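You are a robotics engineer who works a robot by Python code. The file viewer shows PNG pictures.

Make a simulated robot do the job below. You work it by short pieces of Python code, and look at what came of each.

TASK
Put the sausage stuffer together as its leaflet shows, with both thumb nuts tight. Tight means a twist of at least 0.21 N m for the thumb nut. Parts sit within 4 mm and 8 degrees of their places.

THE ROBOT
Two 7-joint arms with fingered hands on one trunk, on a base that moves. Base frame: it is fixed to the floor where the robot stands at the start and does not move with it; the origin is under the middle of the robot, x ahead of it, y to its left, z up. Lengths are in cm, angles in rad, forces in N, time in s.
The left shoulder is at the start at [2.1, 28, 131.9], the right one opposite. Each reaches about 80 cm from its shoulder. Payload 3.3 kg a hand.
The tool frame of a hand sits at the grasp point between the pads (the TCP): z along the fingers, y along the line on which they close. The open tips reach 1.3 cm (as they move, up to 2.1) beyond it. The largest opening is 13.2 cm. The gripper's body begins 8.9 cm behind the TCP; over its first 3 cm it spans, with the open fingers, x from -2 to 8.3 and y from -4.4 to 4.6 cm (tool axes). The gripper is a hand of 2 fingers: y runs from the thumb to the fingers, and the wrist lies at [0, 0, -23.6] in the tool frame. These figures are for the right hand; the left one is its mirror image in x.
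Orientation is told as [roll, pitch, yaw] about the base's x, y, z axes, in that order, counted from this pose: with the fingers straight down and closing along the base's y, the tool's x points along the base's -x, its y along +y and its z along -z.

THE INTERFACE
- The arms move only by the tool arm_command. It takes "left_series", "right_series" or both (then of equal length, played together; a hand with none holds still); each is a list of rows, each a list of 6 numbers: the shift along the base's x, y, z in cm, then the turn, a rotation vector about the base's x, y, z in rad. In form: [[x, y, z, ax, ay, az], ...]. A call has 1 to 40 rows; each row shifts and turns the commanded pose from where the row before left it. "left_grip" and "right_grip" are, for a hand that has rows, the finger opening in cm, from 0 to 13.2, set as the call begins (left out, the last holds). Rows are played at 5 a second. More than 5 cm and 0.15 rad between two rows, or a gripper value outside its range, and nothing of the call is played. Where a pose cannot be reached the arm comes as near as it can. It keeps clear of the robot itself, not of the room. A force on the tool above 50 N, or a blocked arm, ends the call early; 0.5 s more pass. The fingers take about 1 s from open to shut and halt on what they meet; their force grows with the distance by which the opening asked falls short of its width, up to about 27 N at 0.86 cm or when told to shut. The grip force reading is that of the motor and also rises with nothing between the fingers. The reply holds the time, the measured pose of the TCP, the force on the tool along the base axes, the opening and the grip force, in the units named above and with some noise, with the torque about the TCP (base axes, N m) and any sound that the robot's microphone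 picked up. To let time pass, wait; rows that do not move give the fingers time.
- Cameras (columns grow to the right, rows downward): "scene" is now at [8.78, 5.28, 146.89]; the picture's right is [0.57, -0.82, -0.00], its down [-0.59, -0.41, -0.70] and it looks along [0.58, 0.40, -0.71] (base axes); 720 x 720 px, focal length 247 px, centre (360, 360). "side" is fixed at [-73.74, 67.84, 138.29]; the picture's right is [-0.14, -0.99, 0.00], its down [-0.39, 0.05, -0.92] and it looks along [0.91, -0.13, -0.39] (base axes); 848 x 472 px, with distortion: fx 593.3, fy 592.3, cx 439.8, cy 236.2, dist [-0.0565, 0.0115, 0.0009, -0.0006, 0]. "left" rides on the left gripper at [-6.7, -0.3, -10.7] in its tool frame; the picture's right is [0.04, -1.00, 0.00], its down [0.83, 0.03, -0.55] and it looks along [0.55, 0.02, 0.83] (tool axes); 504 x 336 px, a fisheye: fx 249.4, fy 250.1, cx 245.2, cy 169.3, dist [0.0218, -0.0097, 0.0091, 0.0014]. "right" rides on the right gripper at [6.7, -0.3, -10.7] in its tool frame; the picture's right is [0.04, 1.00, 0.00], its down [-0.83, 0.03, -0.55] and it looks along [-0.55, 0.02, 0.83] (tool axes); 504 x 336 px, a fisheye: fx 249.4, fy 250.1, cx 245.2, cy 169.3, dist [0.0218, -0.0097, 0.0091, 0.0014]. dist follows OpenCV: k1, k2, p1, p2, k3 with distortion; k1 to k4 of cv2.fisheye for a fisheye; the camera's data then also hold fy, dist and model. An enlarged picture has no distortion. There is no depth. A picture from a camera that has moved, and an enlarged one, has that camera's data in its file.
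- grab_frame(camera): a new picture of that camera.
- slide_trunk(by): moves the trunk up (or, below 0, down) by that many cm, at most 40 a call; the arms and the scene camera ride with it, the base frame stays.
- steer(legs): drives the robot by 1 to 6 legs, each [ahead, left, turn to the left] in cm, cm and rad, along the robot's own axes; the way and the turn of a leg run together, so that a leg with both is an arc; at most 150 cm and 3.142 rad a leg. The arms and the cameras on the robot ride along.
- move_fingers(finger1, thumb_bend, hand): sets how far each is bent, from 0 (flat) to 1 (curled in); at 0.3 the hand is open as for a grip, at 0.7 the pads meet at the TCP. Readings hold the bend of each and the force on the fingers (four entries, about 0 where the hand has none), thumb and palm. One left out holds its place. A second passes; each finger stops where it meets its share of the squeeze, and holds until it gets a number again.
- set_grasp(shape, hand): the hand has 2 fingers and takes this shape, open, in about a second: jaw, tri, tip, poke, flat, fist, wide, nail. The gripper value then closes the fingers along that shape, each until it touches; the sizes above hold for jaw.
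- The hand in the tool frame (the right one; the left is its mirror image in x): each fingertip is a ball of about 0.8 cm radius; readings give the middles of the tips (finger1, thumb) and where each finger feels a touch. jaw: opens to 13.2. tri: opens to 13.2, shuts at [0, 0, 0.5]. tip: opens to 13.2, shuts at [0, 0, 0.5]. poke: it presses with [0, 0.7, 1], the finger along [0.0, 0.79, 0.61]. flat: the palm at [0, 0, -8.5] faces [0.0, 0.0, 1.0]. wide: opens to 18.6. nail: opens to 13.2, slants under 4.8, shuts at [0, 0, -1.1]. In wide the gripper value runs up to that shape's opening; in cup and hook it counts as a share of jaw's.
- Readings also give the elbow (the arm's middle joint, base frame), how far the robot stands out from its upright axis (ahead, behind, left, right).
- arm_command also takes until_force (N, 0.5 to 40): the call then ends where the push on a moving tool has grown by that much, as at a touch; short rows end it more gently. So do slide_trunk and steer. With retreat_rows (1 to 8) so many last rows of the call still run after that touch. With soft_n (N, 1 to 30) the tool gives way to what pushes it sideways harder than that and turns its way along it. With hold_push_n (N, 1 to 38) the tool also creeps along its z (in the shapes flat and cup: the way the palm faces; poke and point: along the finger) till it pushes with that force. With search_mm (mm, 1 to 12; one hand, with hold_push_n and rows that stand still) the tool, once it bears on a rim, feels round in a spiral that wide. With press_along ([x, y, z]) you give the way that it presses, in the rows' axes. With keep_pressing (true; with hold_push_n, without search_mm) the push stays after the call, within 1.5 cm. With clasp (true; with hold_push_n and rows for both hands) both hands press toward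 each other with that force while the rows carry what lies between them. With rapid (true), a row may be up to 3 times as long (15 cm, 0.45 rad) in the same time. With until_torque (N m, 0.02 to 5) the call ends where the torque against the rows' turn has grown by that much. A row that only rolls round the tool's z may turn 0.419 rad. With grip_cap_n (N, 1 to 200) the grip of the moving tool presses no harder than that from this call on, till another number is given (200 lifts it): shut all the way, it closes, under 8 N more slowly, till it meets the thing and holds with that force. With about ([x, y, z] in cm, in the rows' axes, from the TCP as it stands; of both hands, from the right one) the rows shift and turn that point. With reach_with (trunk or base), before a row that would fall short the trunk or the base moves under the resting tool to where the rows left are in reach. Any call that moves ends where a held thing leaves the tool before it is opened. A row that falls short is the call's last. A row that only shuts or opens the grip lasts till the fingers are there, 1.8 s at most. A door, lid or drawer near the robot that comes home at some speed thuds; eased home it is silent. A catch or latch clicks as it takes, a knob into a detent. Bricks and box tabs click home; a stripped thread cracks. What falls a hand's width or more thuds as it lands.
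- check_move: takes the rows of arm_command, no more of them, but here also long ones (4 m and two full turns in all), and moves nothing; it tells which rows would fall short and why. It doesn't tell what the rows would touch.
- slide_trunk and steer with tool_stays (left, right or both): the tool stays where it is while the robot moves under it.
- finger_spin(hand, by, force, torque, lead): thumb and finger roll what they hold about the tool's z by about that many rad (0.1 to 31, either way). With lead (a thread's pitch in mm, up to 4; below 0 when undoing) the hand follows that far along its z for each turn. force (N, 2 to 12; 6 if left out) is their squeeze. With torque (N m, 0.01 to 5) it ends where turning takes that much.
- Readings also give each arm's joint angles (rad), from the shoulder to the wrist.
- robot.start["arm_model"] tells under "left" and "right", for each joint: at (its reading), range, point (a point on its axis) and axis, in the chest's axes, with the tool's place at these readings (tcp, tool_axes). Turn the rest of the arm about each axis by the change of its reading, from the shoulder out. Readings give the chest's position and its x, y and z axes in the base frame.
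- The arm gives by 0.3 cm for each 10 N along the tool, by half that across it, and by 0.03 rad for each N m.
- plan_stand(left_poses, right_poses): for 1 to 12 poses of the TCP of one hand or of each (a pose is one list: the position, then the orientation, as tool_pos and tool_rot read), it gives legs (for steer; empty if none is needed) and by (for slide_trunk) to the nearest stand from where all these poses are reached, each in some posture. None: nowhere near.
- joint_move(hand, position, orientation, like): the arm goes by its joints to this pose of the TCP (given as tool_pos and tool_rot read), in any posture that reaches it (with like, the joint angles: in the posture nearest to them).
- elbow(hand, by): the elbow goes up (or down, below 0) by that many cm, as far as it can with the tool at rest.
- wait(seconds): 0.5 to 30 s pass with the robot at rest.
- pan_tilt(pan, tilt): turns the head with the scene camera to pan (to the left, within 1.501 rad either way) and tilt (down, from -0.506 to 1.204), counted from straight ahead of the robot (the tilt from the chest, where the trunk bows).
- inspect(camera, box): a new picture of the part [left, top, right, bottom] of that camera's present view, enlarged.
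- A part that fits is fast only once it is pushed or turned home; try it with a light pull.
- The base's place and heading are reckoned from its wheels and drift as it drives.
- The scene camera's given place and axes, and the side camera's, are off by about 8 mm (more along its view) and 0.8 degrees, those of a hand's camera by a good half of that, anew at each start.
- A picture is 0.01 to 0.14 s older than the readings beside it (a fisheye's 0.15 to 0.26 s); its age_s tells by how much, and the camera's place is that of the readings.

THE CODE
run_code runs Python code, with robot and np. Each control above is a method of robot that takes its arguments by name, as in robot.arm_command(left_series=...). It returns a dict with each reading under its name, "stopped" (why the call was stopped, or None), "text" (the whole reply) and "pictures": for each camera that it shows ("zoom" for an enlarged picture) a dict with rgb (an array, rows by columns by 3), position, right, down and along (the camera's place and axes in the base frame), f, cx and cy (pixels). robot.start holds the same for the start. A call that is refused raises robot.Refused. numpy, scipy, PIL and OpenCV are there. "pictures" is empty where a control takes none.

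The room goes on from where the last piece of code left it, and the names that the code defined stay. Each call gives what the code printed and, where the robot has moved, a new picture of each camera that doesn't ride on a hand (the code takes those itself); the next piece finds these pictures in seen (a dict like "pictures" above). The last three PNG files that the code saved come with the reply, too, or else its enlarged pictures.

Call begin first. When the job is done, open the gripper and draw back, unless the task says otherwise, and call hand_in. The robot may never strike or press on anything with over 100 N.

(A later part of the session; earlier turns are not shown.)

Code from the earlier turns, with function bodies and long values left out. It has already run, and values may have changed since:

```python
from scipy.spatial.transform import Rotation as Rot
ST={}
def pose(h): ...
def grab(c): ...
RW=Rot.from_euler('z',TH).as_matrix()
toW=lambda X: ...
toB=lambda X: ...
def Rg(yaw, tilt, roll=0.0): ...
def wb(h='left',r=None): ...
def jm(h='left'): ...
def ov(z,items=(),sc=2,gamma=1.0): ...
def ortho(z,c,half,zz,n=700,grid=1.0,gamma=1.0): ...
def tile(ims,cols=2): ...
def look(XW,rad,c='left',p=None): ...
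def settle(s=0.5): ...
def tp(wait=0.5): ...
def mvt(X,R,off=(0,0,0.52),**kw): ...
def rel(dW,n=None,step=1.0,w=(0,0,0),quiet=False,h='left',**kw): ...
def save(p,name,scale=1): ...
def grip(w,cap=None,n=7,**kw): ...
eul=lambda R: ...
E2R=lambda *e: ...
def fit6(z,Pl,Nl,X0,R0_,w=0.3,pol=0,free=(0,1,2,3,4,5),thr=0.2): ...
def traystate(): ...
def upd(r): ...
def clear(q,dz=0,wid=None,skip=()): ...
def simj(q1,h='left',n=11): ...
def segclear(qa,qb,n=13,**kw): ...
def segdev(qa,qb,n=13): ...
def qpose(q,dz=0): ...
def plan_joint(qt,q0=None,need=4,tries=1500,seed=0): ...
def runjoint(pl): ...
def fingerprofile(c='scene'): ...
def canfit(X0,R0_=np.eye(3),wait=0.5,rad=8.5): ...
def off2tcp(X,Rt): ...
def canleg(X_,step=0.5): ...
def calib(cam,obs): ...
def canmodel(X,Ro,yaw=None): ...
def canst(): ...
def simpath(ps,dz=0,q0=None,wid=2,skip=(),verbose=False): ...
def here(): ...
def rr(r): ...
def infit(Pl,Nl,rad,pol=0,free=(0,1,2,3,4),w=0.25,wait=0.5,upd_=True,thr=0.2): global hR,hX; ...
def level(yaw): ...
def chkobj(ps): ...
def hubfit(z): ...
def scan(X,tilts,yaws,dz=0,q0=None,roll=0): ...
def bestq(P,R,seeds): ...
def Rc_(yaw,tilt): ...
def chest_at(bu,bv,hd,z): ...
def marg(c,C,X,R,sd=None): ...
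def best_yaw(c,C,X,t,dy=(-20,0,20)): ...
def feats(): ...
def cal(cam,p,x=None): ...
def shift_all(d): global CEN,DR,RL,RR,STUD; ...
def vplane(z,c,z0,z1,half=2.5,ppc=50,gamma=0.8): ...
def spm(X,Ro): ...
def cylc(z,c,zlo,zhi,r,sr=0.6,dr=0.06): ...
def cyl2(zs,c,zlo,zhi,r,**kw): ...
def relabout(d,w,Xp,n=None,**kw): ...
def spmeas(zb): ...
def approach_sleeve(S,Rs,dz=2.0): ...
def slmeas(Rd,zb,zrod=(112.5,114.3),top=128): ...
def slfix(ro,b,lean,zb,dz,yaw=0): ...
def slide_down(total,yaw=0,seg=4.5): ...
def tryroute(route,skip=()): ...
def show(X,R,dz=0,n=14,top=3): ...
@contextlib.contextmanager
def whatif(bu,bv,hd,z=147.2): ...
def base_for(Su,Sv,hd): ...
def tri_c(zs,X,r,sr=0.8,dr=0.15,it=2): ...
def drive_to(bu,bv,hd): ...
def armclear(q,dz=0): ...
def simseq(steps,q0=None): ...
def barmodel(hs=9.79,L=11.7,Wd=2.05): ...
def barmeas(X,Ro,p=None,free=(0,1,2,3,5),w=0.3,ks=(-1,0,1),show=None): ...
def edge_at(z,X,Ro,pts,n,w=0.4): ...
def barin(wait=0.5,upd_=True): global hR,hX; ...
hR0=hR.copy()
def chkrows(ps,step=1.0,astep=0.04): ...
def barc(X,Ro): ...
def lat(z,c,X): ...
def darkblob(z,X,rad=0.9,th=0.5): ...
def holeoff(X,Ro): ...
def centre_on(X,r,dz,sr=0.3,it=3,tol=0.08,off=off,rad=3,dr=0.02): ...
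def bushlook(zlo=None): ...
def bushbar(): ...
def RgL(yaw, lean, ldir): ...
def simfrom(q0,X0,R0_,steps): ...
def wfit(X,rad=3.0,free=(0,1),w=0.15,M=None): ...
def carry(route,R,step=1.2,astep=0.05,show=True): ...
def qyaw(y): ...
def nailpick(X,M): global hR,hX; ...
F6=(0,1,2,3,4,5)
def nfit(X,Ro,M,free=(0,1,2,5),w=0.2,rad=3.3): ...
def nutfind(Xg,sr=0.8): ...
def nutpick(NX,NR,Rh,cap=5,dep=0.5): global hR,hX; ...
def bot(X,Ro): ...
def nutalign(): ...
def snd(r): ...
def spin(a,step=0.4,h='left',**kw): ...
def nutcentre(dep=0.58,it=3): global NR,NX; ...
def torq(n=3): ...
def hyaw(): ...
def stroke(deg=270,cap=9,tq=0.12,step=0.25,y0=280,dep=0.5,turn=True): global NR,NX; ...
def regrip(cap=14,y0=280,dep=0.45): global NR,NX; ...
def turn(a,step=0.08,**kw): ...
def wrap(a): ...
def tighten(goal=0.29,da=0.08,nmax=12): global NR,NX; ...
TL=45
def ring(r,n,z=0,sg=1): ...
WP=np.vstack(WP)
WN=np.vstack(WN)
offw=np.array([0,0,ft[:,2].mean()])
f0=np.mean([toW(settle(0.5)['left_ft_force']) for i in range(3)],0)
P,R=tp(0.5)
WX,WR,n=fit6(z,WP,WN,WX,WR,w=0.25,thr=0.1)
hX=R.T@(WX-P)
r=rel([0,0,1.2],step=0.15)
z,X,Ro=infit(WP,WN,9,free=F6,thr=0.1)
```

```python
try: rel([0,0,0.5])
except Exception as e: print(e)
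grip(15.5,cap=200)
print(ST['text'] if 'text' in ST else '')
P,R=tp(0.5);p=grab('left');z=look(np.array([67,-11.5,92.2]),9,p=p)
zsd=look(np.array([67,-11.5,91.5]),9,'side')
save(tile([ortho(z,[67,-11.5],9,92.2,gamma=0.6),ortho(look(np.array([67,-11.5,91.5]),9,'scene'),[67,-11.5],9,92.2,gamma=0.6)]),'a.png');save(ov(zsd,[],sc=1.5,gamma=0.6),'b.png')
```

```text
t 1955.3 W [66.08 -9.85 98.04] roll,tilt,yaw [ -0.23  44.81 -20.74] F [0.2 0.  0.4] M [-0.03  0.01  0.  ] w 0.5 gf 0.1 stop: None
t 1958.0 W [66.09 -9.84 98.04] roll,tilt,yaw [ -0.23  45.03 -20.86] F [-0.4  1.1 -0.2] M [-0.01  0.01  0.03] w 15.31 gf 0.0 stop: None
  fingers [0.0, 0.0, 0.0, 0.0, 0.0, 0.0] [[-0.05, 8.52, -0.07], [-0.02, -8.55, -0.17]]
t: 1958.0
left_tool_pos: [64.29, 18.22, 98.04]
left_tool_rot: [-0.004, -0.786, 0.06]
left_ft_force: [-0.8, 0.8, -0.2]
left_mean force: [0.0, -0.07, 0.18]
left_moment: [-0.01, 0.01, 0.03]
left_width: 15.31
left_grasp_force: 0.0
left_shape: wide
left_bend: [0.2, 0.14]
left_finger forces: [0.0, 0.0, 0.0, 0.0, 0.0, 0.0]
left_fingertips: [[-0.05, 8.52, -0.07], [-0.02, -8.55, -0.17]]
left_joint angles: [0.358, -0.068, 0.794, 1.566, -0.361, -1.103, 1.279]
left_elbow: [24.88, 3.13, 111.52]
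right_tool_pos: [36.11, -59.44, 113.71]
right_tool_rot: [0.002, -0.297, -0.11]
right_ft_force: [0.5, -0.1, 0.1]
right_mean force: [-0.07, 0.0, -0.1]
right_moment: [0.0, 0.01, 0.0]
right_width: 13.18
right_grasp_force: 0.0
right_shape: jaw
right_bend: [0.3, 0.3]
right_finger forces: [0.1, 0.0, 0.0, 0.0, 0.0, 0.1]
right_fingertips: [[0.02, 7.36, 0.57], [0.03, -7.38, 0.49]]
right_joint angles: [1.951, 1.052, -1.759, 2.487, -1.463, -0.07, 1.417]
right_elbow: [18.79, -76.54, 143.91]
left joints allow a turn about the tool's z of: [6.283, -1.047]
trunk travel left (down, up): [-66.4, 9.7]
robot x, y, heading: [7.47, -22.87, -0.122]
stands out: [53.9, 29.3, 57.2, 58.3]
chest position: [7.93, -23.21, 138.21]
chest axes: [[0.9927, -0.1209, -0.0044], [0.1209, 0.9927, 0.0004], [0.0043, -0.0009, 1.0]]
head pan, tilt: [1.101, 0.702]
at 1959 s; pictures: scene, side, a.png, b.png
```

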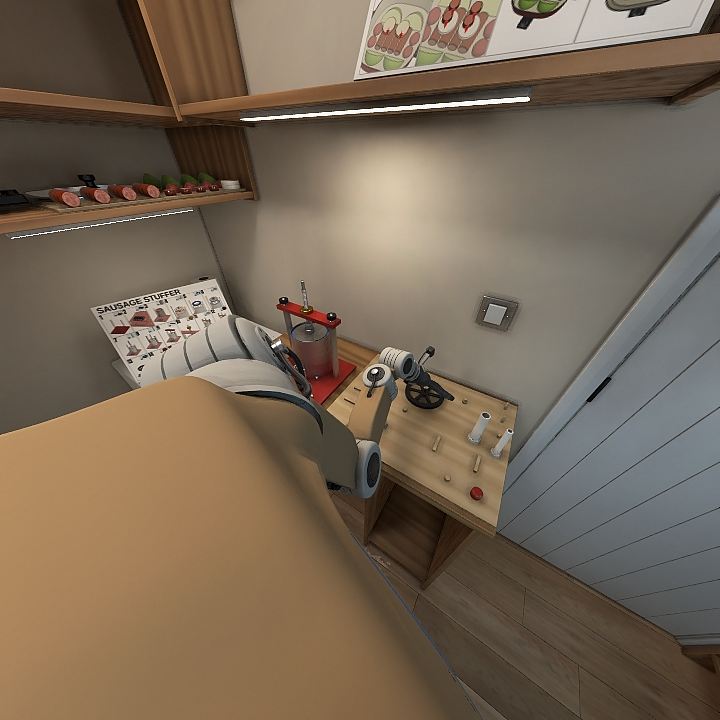

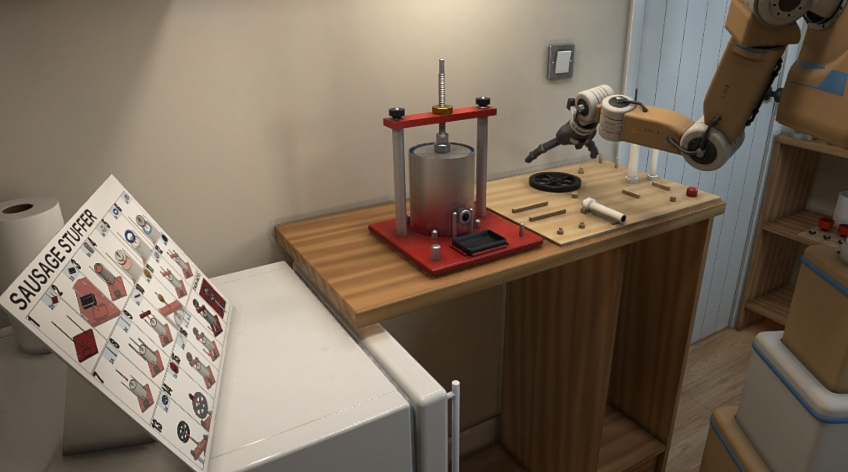

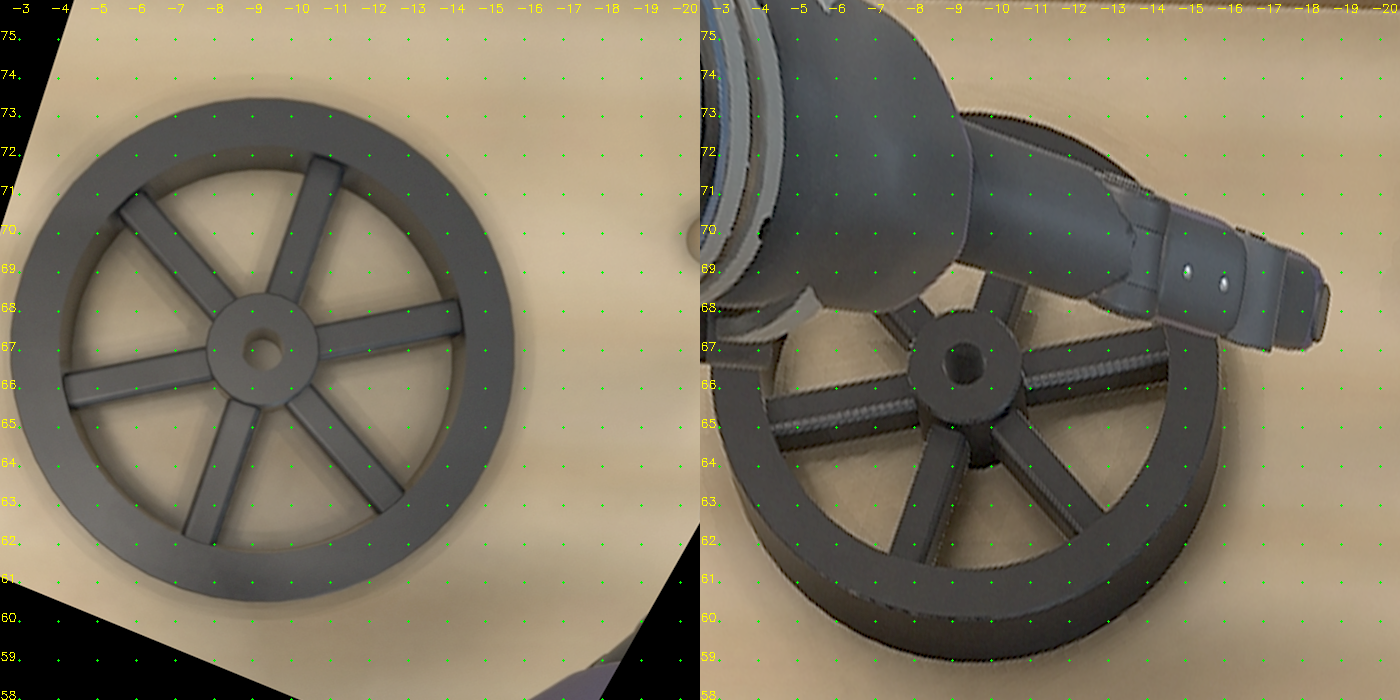

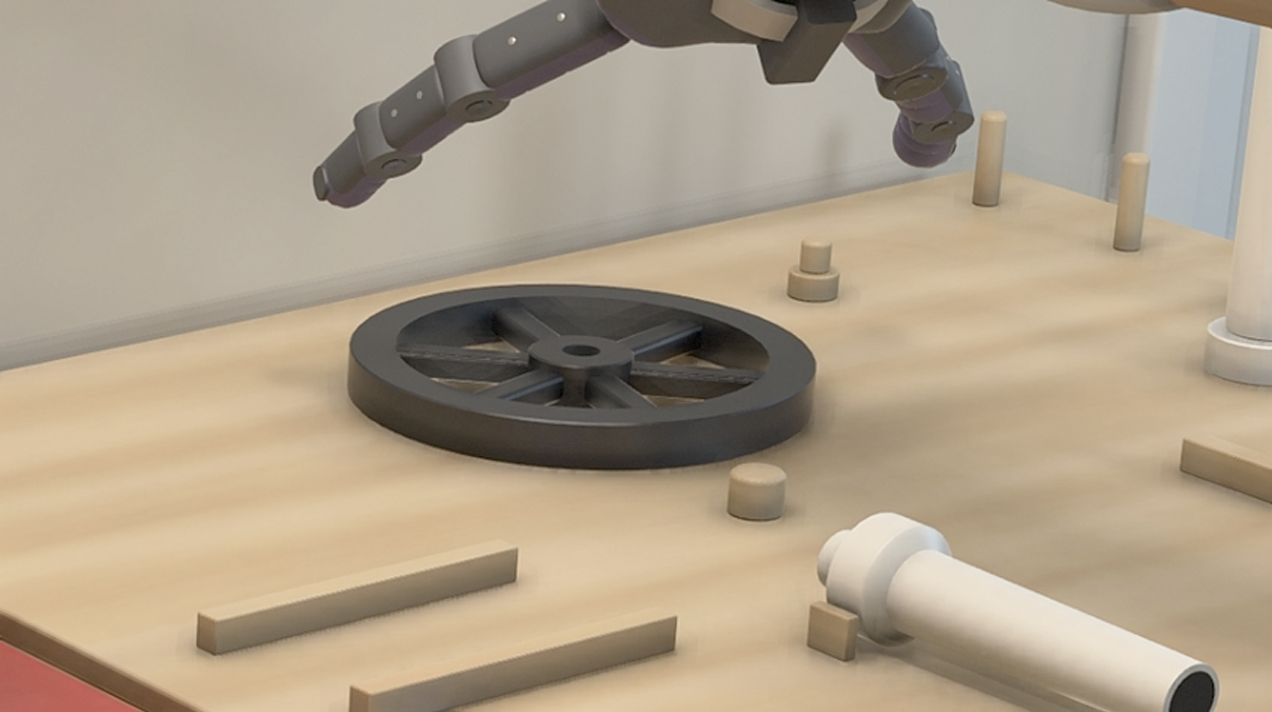

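```python
WX,WR,n=fit6(z,WP,WN,[67,-9.25,92.2],E2R(0,0,101),w=0.25,thr=0.1);print(WX,eul(WR),n)
r=upd(robot.slide_trunk(by=9));wb('left',r);jm()
Rw=Rg(-15,TL);Gw=WX-[0,0,0.45]
simseq([(Gw+[-0.4,0,6],Rw,0),(Gw+[-0.4,0,0.4],Rw,0)])
mvt(Gw+[0,0,5],Rw,off=offw,step=1.5,astep=0.06)
grip(14.6,n=4)
mvt(Gw+[0,0,2.2],Rw,off=offw,step=0.7,until_force=3)
P,R=tp(0.5);z=look(WX,9);WX,WR,n=fit6(z,WP,WN,WX,WR,w=0.3,thr=0.1);print(WX,eul(WR),n,'pads',P+R@offw);jm()
zh=look(WX,2)
save(tile([ov(z,[WP@WR.T+WX],sc=1.5,gamma=0.6),ov(zh,[],sc=1.5,gamma=0.5)]),'a.png')
```

```text
[67.01 -9.25 92.21] [  0.17  -0.17 100.93] 223
t 1960.2 W [ 66.02  -9.93 106.92] roll,tilt,yaw [ -0.4   44.86 -20.8 ] F [ 0.2 -0.4 -0.4] M [ 0.02  0.   -0.01] w 15.31 gf 0.0 stop: None
q [ 0.45 -0.17  0.92  1.57 -0.19 -1.13  0.96] margin [1.6  0.23 1.64 0.94 1.27 0.87 2.04] elbow [ 24.46 -11.18 122.02] chest z 147.24
[66.61 -9.25 97.76] 0 [ 0.23  0.17  0.4   1.18 -0.19 -0.67  1.64] m 0.32 (9.4, 'counter') elbow [ 24.48  -0.92 120.26]
[66.61 -9.25 92.16] 0 [ 0.31  0.21  0.35  0.83 -0.15 -0.4   1.61] m 0.59 (3.8, 'counter') elbow [ 26.82  -1.33 121.31]
t 1962.1 W [66.69 -8.96 97.  ] roll,tilt,yaw [ -0.17  44.92 -15.07] F [ 0.2 -0.2  0.1] M [-0.01  0.01  0.02] w 15.31 gf 0.1 stop: None
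t 1963.2 W [66.69 -8.97 97.02] roll,tilt,yaw [ -0.17  44.92 -15.07] F [ 1.  -0.3  0.8] M [ 0.    0.01 -0.02] w 14.15 gf 0.1 stop: None
  fingers [0.1, 0.0, 0.0, 0.1, 0.0, 0.1] [[0.08, 8.03, 0.1], [-0.03, -8.08, 0.12]]
t 1964.8 W [66.58 -9.36 94.57] roll,tilt,yaw [  0.23  45.09 -15.13] F [-0.1  0.   0.2] M [ 0.04  0.02 -0.03] w 14.12 gf 0.1 stop: None
[67.   -9.21 92.13] [ -0.07  -0.2  100.85] 216 pads [66.89 -9.3  94.01]
q [ 0.43 -0.08  0.95  1.03 -0.13 -0.61  0.94] margin [1.59 0.32 1.61 1.   1.34 1.4  2.07] elbow [ 25.26  -8.3  121.57] chest z 147.24
at 1965 s; pictures: scene, side, a.png
```

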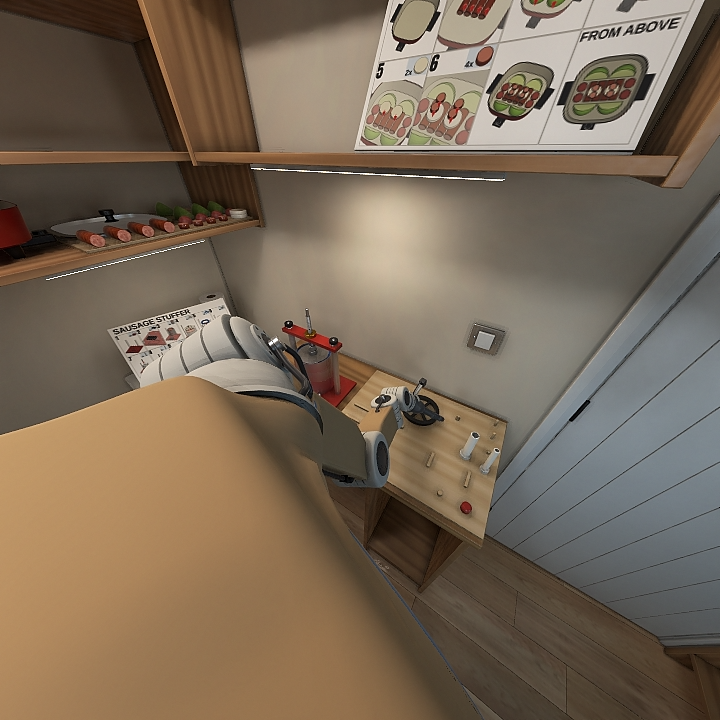

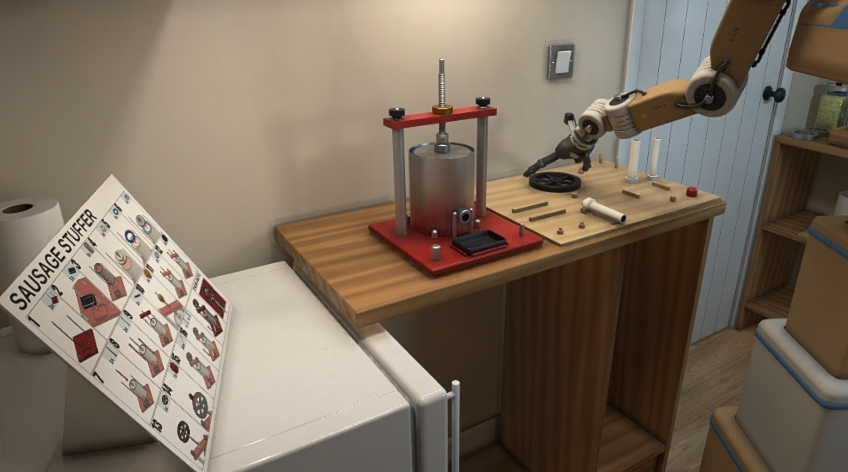

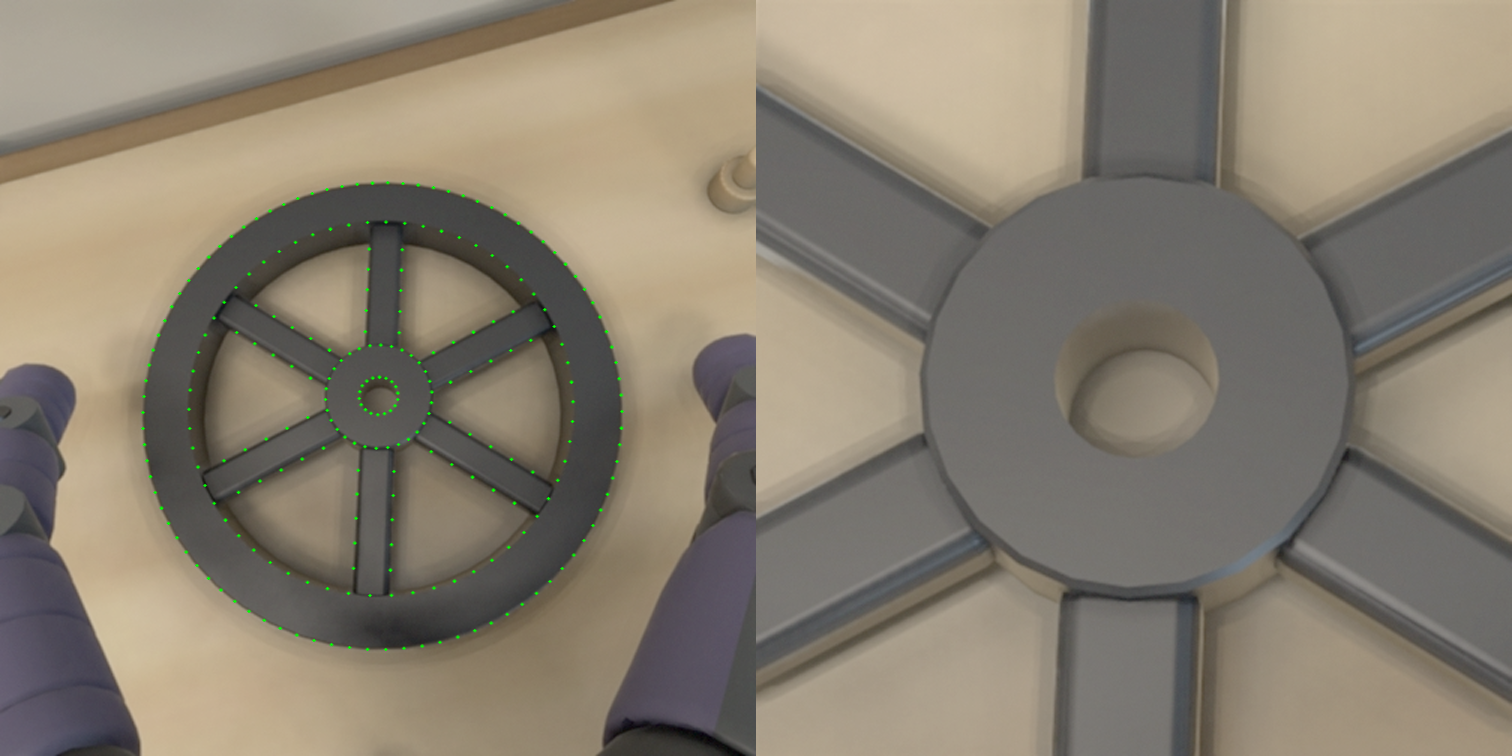

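```python
fw=np.array([np.cos(np.radians(-15)),np.sin(np.radians(-15)),0])
tgt=WX+fw*0.25
P,R=tp(0);d=tgt-(P+R@offw);d[2]=-1.5;rel(d,step=0.4,until_force=3)
grip(13.7,n=4)
r=rel([0,0,-1.2],step=0.08,until_force=1.8)
P,R=tp(0.5);ft=np.array(ST['left_fingertips']);print('balls',[P+R@f for f in ft],ST['left_finger forces'])
z=look(WX,9);WX,WR,n=fit6(z,WP,WN,WX,WR,w=0.3,thr=0.1);print(WX,eul(WR),n,'d',WX+fw*0.25-(P+R@offw))
save(ov(look(WX,9,'side'),[],sc=1.5,gamma=0.6),'b.png')
```

```text
t 1966.8 W [66.97 -9.29 92.92] roll,tilt,yaw [  0.17  45.03 -15.01] F [-0.1 -0.3  0.4] M [-0.01  0.    0.  ] w 14.12 gf 0.1 stop: None
t 1968.0 W [66.97 -9.43 93.02] roll,tilt,yaw [  0.17  45.03 -15.01] F [0.3 0.4 0.8] M [ 0.01 -0.04  0.01] w 13.2 gf 0.0 stop: None
  fingers [0.0, 0.1, 0.1, 0.1, 0.0, 0.0] [[-0.02, 7.67, 0.41], [0.03, -7.69, 0.25]]
t 1971.3 W [67.12 -9.33 91.78] roll,tilt,yaw [  0.06  45.03 -15.01] F [-0.1 -1.   0.8] M [-0.08 -0.02 -0.01] w 13.21 gf 0.1 stop: None
balls [array([69.39, -1.9 , 91.46]), array([ 65.32, -16.79,  91.47])] [0.5, 0.0, 0.0, 0.0, 1.0, 0.0]
[67.11 -9.26 92.06] [ -0.04  -0.26 100.87] 215 d [-0.13 -0.    0.71]
at 1972 s; pictures: scene, side, b.png
```

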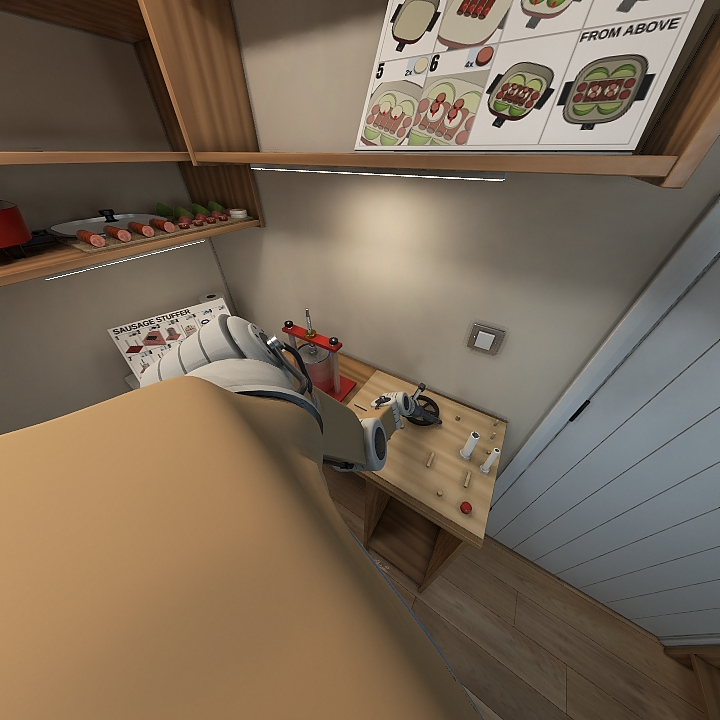

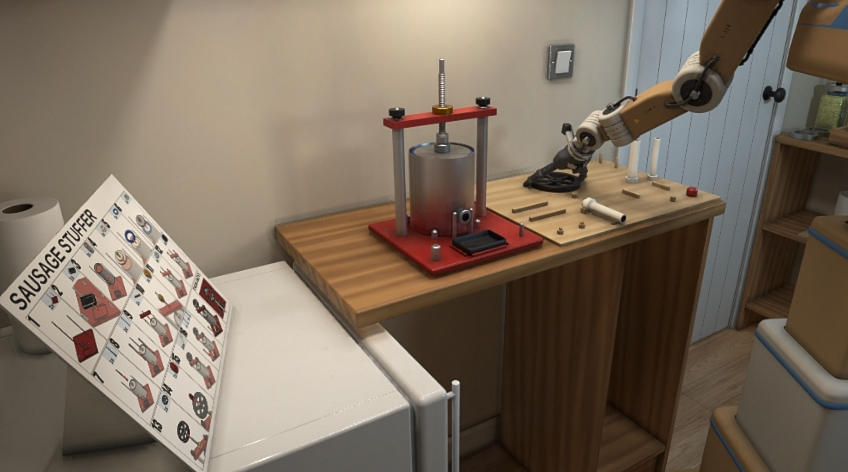

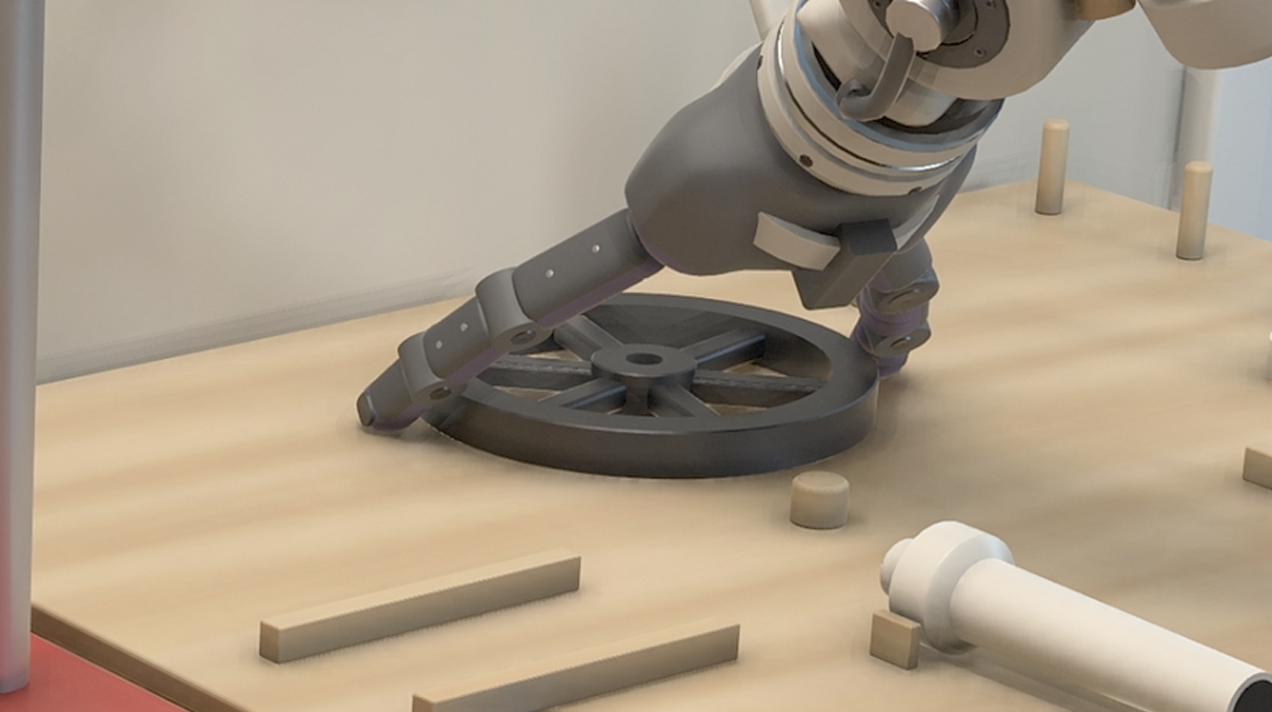

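```python
rel([-0.08,0,0.15],step=0.1)
r=grip(0.0,cap=9,n=8);print(r['left_touch'])
P,R=tp(0.5);z=look(WX,9);WX,WR,n=fit6(z,WP,WN,WX,WR,w=0.25,thr=0.1);hX=R.T@(WX-P);hR=R.T@WR;print(WX,eul(WR),hX)
r=rel([0,0,0.65],step=0.1)
def wchk():
    z,X,Ro=infit(WP,WN,9,free=F6,thr=0.1);print('      hand-frame rot',np.degrees(Rot.from_matrix(hR@hR0.T).as_rotvec()).round(2),ST['left_finger forces'],ST['left_width']);return z,X,Ro
hR0=hR.copy();wchk()
for k in range(3):
    r=rel([0.5,3.0,0],n=4,w=(0,0,0.14),quiet=True)
    if r['stopped']: break
    r=rel([-0.5,-3.0,0],n=4,w=(0,0,-0.14),quiet=True)
    if r['stopped']: break
    z,X,Ro=wchk()
save(ov(look(WX,9,'side'),[],sc=1.5,gamma=0.6),'b.png')
```

```text
t 1972.5 W [66.74 -9.32 91.85] roll,tilt,yaw [  0.11  44.92 -15.01] F [0.2 0.4 0.1] M [-0.06  0.02  0.01] w 13.34 gf 0.0 stop: None
t 1974.7 W [66.82 -9.25 92.1 ] roll,tilt,yaw [  0.    45.03 -14.9 ] F [-0.9  0.3  3.1] M [-0.05 -0.01  0.  ] w 12.7 gf 9.5 stop: None
  fingers [9.7, 0.0, 0.0, 0.0, 9.9, 0.0] [[0.06, 7.07, 0.54], [-0.06, -7.13, 0.53]]
[[0.13, 6.71, -0.18], [0.04, -6.76, 0.22]]
[67.01 -9.39 92.02] [  0.04  -0.26 101.3 ] [-0.27 -0.03  0.01]
t 1977.0 W [66.93 -9.25 92.58] roll,tilt,yaw [  0.17  45.15 -15.07] F [-0.2 -0.2 -0.6] M [ 0.03  0.03 -0.02] w 12.69 gf 9.4 stop: None
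1977.5 obj [66.99 -9.37 92.6 ] [  0.57  -0.61 101.41] 205 / 258 in hand [-0.25 -0.03  0.01] F [-0.3 -0.2 -1.5] [[0.14, 6.49, -0.38], [0.07, -6.6, 0.06]]
      hand-frame rot [-0.13  0.56 -0.07] [9.0, 0.0, 0.0, 0.1, 9.3, 0.1] 12.69
1981.1 obj [67.   -9.31 92.63] [  0.9   -0.82 101.52] 202 / 258 in hand [-0.23 -0.02  0.02] F [-0.2 -0.7 -0.3] [[0.1, 6.46, -0.48], [0.08, -6.62, 0.01]]
      hand-frame rot [-0.15  0.8  -0.2 ] [8.8, 0.0, 0.0, 0.0, 9.2, 0.1] 12.69
1984.0 obj [67.11 -9.43 92.56] [  0.84  -0.75 101.77] 204 / 258 in hand [-0.22 -0.02  0.03] F [-0.2  0.4 -0.9] [[0.06, 6.47, -0.41], [0.02, -6.57, 0.14]]
      hand-frame rot [-0.21  1.09 -0.3 ] [8.7, 0.0, 0.1, 0.0, 9.0, 0.0] 12.69
1986.8 obj [67.11 -9.45 92.65] [  1.29  -0.82 101.76] 203 / 258 in hand [-0.22 -0.02  0.04] F [-0.6 -0.7 -1. ] [[0.11, 6.5, -0.32], [0.04, -6.54, 0.16]]
      hand-frame rot [-0.28  1.35 -0.38] [8.6, 0.1, 0.0, 0.0, 8.9, 0.0] 12.69
at 1987 s; pictures: scene, side, b.png
```

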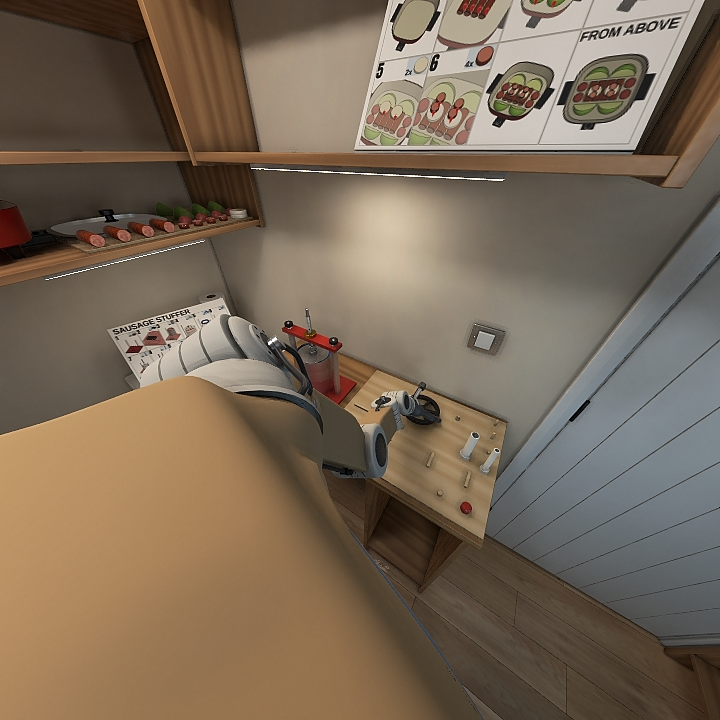

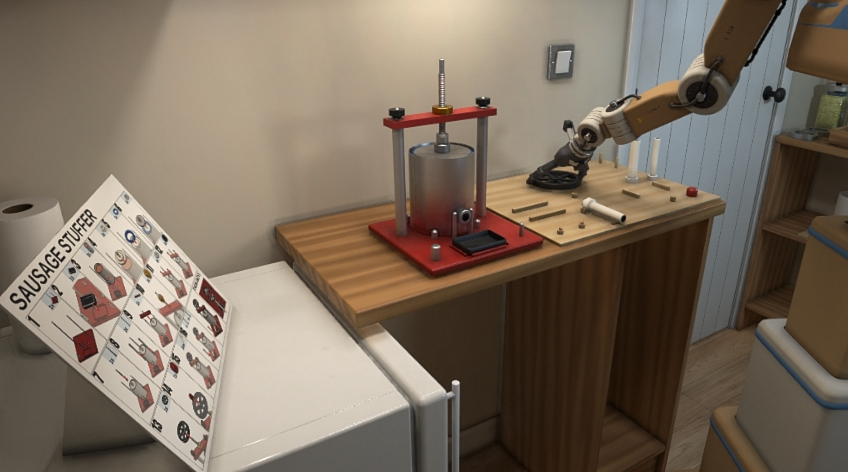

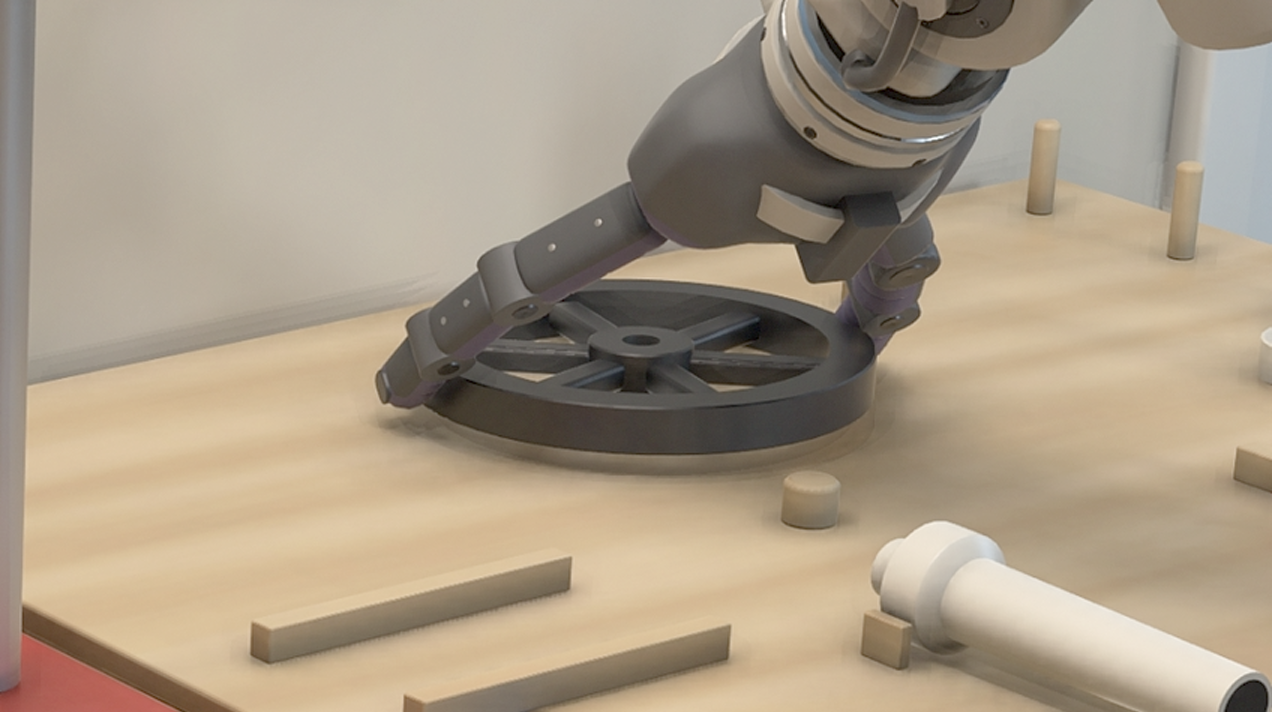

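```python
def wtest(n):
    for k in range(n):
        for sg in (1,-1):
            r=rel(np.array([0.3,3.2,0.5])*sg,n=5,w=(0,0,0.15*sg),quiet=True)
            if r['stopped']: return r
        if k%3==2:
            P,R=tp(0.5);z=look(P+R@hX,9);X,Ro,n_=fit6(z,WP,WN,P+R@hX,R@hR,w=0.25,thr=0.1)
            globals()['hX']=R.T@(X-P);globals()['hR']=R.T@Ro
            print(ST['t'],X,hX,np.degrees(Rot.from_matrix(hR@hR0.T).as_rotvec()).round(1),ST['left_finger forces'],ST['left_width'],ST.get('left_touch'))
    return r
r=wtest(18)
```

```text
1995.6 [67.07 -9.35 92.57] [-0.18 -0.    0.08] [-0.3  1.9 -0.8] [8.2, 0.0, 0.0, 0.1, 8.6, 0.0] 12.67 [[0.13, 6.62, -0.18], [-0.04, -6.51, 0.14]]
2004.7 [66.95 -9.31 92.42] [-0.13  0.07  0.16] [-0.4  2.1 -1.3] [8.2, 0.1, 0.0, 0.0, 8.8, 0.0] 12.8 [[0.19, 6.57, -0.05], [-0.05, -6.49, 0.19]]
2013.8 [66.93 -9.31 92.52] [-0.1   0.04  0.19] [-0.2  2.2 -1.7] [8.5, 0.0, 0.1, 0.0, 8.8, 0.0] 12.75 [[0.06, 6.62, 0.06], [0.0, -6.43, 0.23]]
2022.3 [67.09 -9.41 92.48] [-0.07  0.05  0.23] [-0.3  2.2 -2. ] [8.2, 0.1, 0.0, 0.0, 8.6, 0.0] 12.77 [[0.12, 6.63, 0.18], [-0.01, -6.42, 0.16]]
2031.4 [66.93 -9.46 92.34] [-0.04  0.07  0.26] [-0.2  0.8 -2.3] [8.0, 0.0, 0.0, 0.0, 8.3, 0.0] 12.77 [[0.08, 6.53, 0.32], [-0.08, -6.55, 0.19]]
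2040.2 [67.2  -9.34 92.32] [0.   0.08 0.3 ] [-0.2  1.  -2.6] [7.7, 0.0, 0.0, 0.0, 8.0, 0.0] 12.77 [[0.11, 6.62, 0.35], [-0.05, -6.41, 0.21]]
at 2040 s; pictures: scene, side, 4081_zoom.png, 4091_zoom.png, 4101_zoom.png
```

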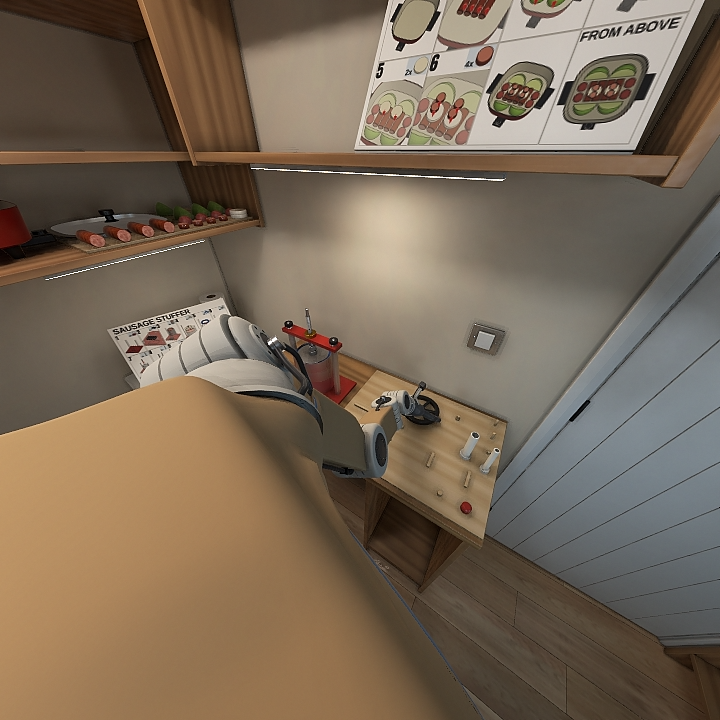

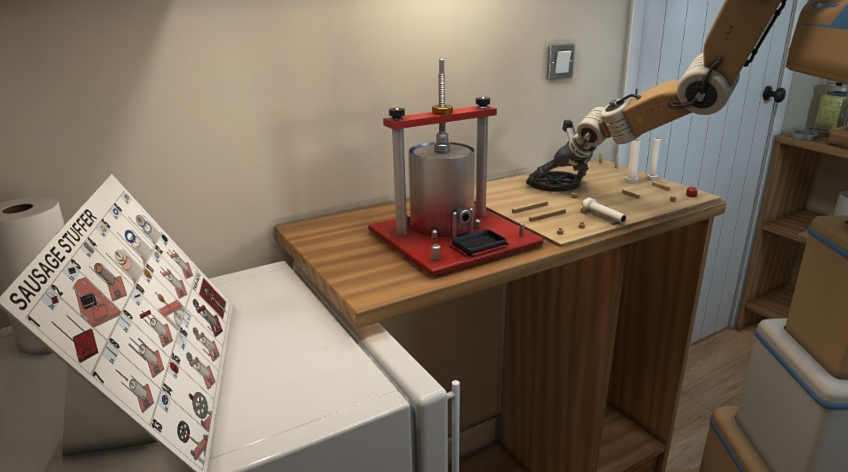

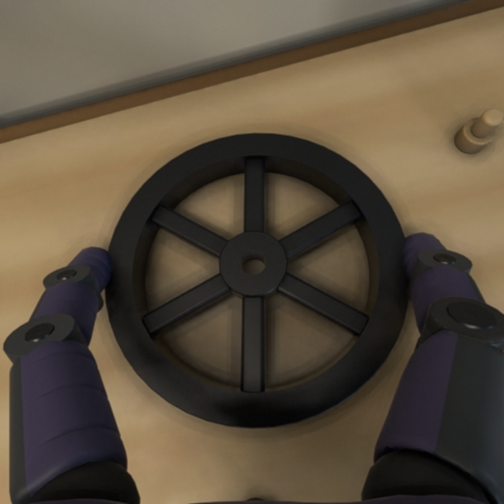

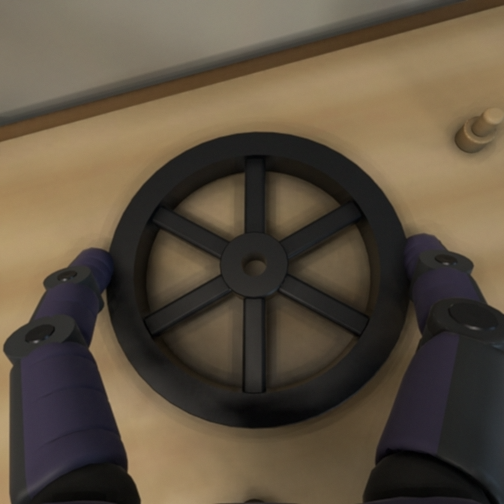

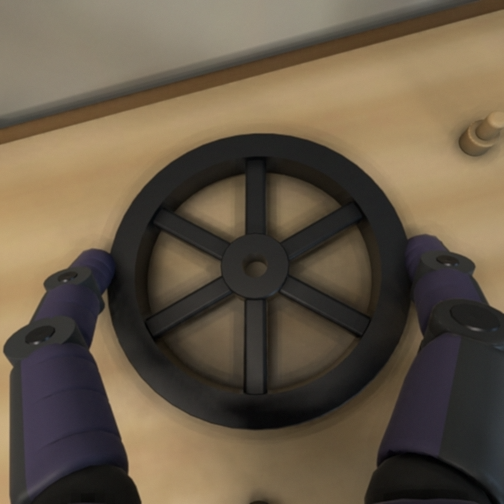

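```python
def multirows(ps,step=1.5,astep=0.05):
    p,Rc=pose('left');rows=[]
    for X,Rn in ps:
        d=toB(X)-p;w=Rot.from_matrix(Rn@Rc.T).as_rotvec();n=max(1,int(np.ceil(np.linalg.norm(d)/step)),int(np.ceil(np.linalg.norm(w)/astep)))
        rows+=[list(map(float,np.r_[d,w]/n))]*n;p=toB(X);Rc=Rn
    return rows
r=rel([0,0,-0.6],step=0.08,until_force=1.8)
grip(13.9,n=5)
P,R=tp(0.5);z=look(P+R@hX,9);WX,WR,n=fit6(z,WP,WN,P+R@hX,R@hR,w=0.3,thr=0.1);print(WX,eul(WR),n)
d=WX+fw*0.2-(P+R@offw);d[2]=0;rel(d,step=0.2,w=Rot.from_matrix(RW.T@Rg(-15,TL)@R.T).as_rotvec())
r=rel([0,0,-0.8],step=0.08,until_force=1.8);rel([0,0,0.1])
r=grip(0.0,cap=9,n=8);print(r['left_touch'])
P,R=tp(0.5);z=look(WX,9);WX,WR,n=fit6(z,WP,WN,WX,WR,w=0.25,thr=0.1);hX=R.T@(WX-P);hR=R.T@WR;hR0=hR.copy();print(WX,eul(WR),hX)
r=rel([0,0,0.65],step=0.13);wchk()
yp=-15+(89.5-eul(WR)[2])%60;print('place yaw',yp)
rtw=[(np.array([66,-8,99.]),Rg(-13,TL)),(np.array([63,0,112.]),Rg(-3,TL)),(np.array([64,12,124.]),Rg(15,TL)),(np.array([62,21,128.3]),Rg(28,TL)),(np.array([57.4,30.4,128.3]),Rg(yp,TL))]
rows=multirows(rtw,1.65,0.05);print(len(rows),robot.check_move(left_series=rows[:40])['text'].split('\n')[0])
simseq([(x,R,0) for x,R in rtw])
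```

```text
t 2041.4 W [66.97 -9.38 92.67] roll,tilt,yaw [  0.23  44.86 -14.84] F [-0.1  0.5 -1. ] M [ 0.03 -0.    0.01] w 12.77 gf 9.6 stop: stopped in row 3 (left hand): the force on the tool changed by as much as was asked; the commanded pose now lies on the row's line, as far along as the tool got
t 2047.3 W [66.72 -9.35 92.29] roll,tilt,yaw [  0.11  44.86 -14.73] F [-0.3  0.1 -0.2] M [0.03 0.02 0.  ] w 13.45 gf 0.0 stop: None
  fingers [0.1, 0.0, 0.0, 0.0, 0.0, 0.0] [[-0.03, 7.7, 0.33], [0.04, -7.79, 0.31]]
[67.07 -9.32 92.08] [  0.15  -0.16 103.59] 217
t 2048.6 W [66.93 -9.34 92.5 ] roll,tilt,yaw [ -0.34  45.21 -15.01] F [ 0.1  0.3 -0.9] M [-0.01  0.01  0.03] w 13.45 gf 0.1 stop: None
t 2050.9 W [66.94 -9.32 91.79] roll,tilt,yaw [ -0.23  45.21 -15.01] F [-0.2  0.5  0.8] M [ 0.05 -0.02  0.01] w 13.46 gf 0.0 stop: None
t 2051.6 W [66.95 -9.34 91.79] roll,tilt,yaw [ -0.23  45.21 -15.01] F [-0.8  0.   0.3] M [-0.02  0.03  0.  ] w 13.88 gf 0.1 stop: None
t 2053.5 W [67.07 -9.3  91.96] roll,tilt,yaw [ -0.34  45.26 -15.01] F [-1.1  0.3  4.2] M [-0.   -0.01  0.01] w 12.83 gf 9.2 stop: None
  fingers [8.6, 0.0, 0.1, 0.0, 9.8, 0.0] [[-0.04, 7.33, 0.46], [-0.08, -7.09, 0.48]]
[[0.21, 6.8, -0.21], [0.13, -6.72, 0.32]]
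[67.06 -9.29 92.06] [  0.06  -0.34 104.04] [-0.22  0.09 -0.03]
t 2055.4 W [67.03 -9.23 92.48] roll,tilt,yaw [ -0.34  45.21 -15.01] F [ 0.6  0.4 -1.6] M [-0.02 -0.01 -0.01] w 12.82 gf 8.4 stop: None
2055.9 obj [67.14 -9.26 92.54] [  0.46  -0.33 104.1 ] 213 / 258 in hand [-0.2   0.09 -0.01] F [-0.8  0.6 -1.7] [[0.1, 6.55, -0.39], [-0.04, -6.42, 0.07]]
      hand-frame rot [ 0.06  0.27 -0.14] [8.3, 0.1, 0.1, 0.0, 8.8, 0.0] 12.82
place yaw 30.458260175242543
40 every row is in reach
[66. -8. 99.] 0 [ 0.2   0.14  0.44  1.28 -0.18 -0.73  1.62] m 0.40 (5.1, 'counter') elbow [ 23.31  -0.92 119.87]
[ 63.   0. 112.] 0 [ 0.12  0.16  0.68  1.85 -0.55 -1.22  1.98] m 0.56 (12.8, 'counter') elbow [ 21.73   1.35 119.48]
[ 64.  12. 124.] 0 [ 0.45  0.26  0.97  1.93 -0.69 -1.64  1.97] m 0.37 (15.4, 'bar0') elbow [ 30.19   0.16 123.43]
[ 62.   21.  128.3] 0 [ 0.42  0.46  0.97  1.91 -0.42 -1.74  1.91] m 0.26 (16.1, 'spindle') elbow [ 31.25   5.57 125.2 ]
[ 57.4  30.4 128.3] 0 [ 0.43  0.51  1.26  1.88 -0.29 -1.72  1.52] m 0.27 (13.0, 'spindle') elbow [ 31.44   7.11 125.89]
at 2056 s; pictures: scene, side, 4108_zoom.png, 4116_zoom.png, 4121_zoom.png
```

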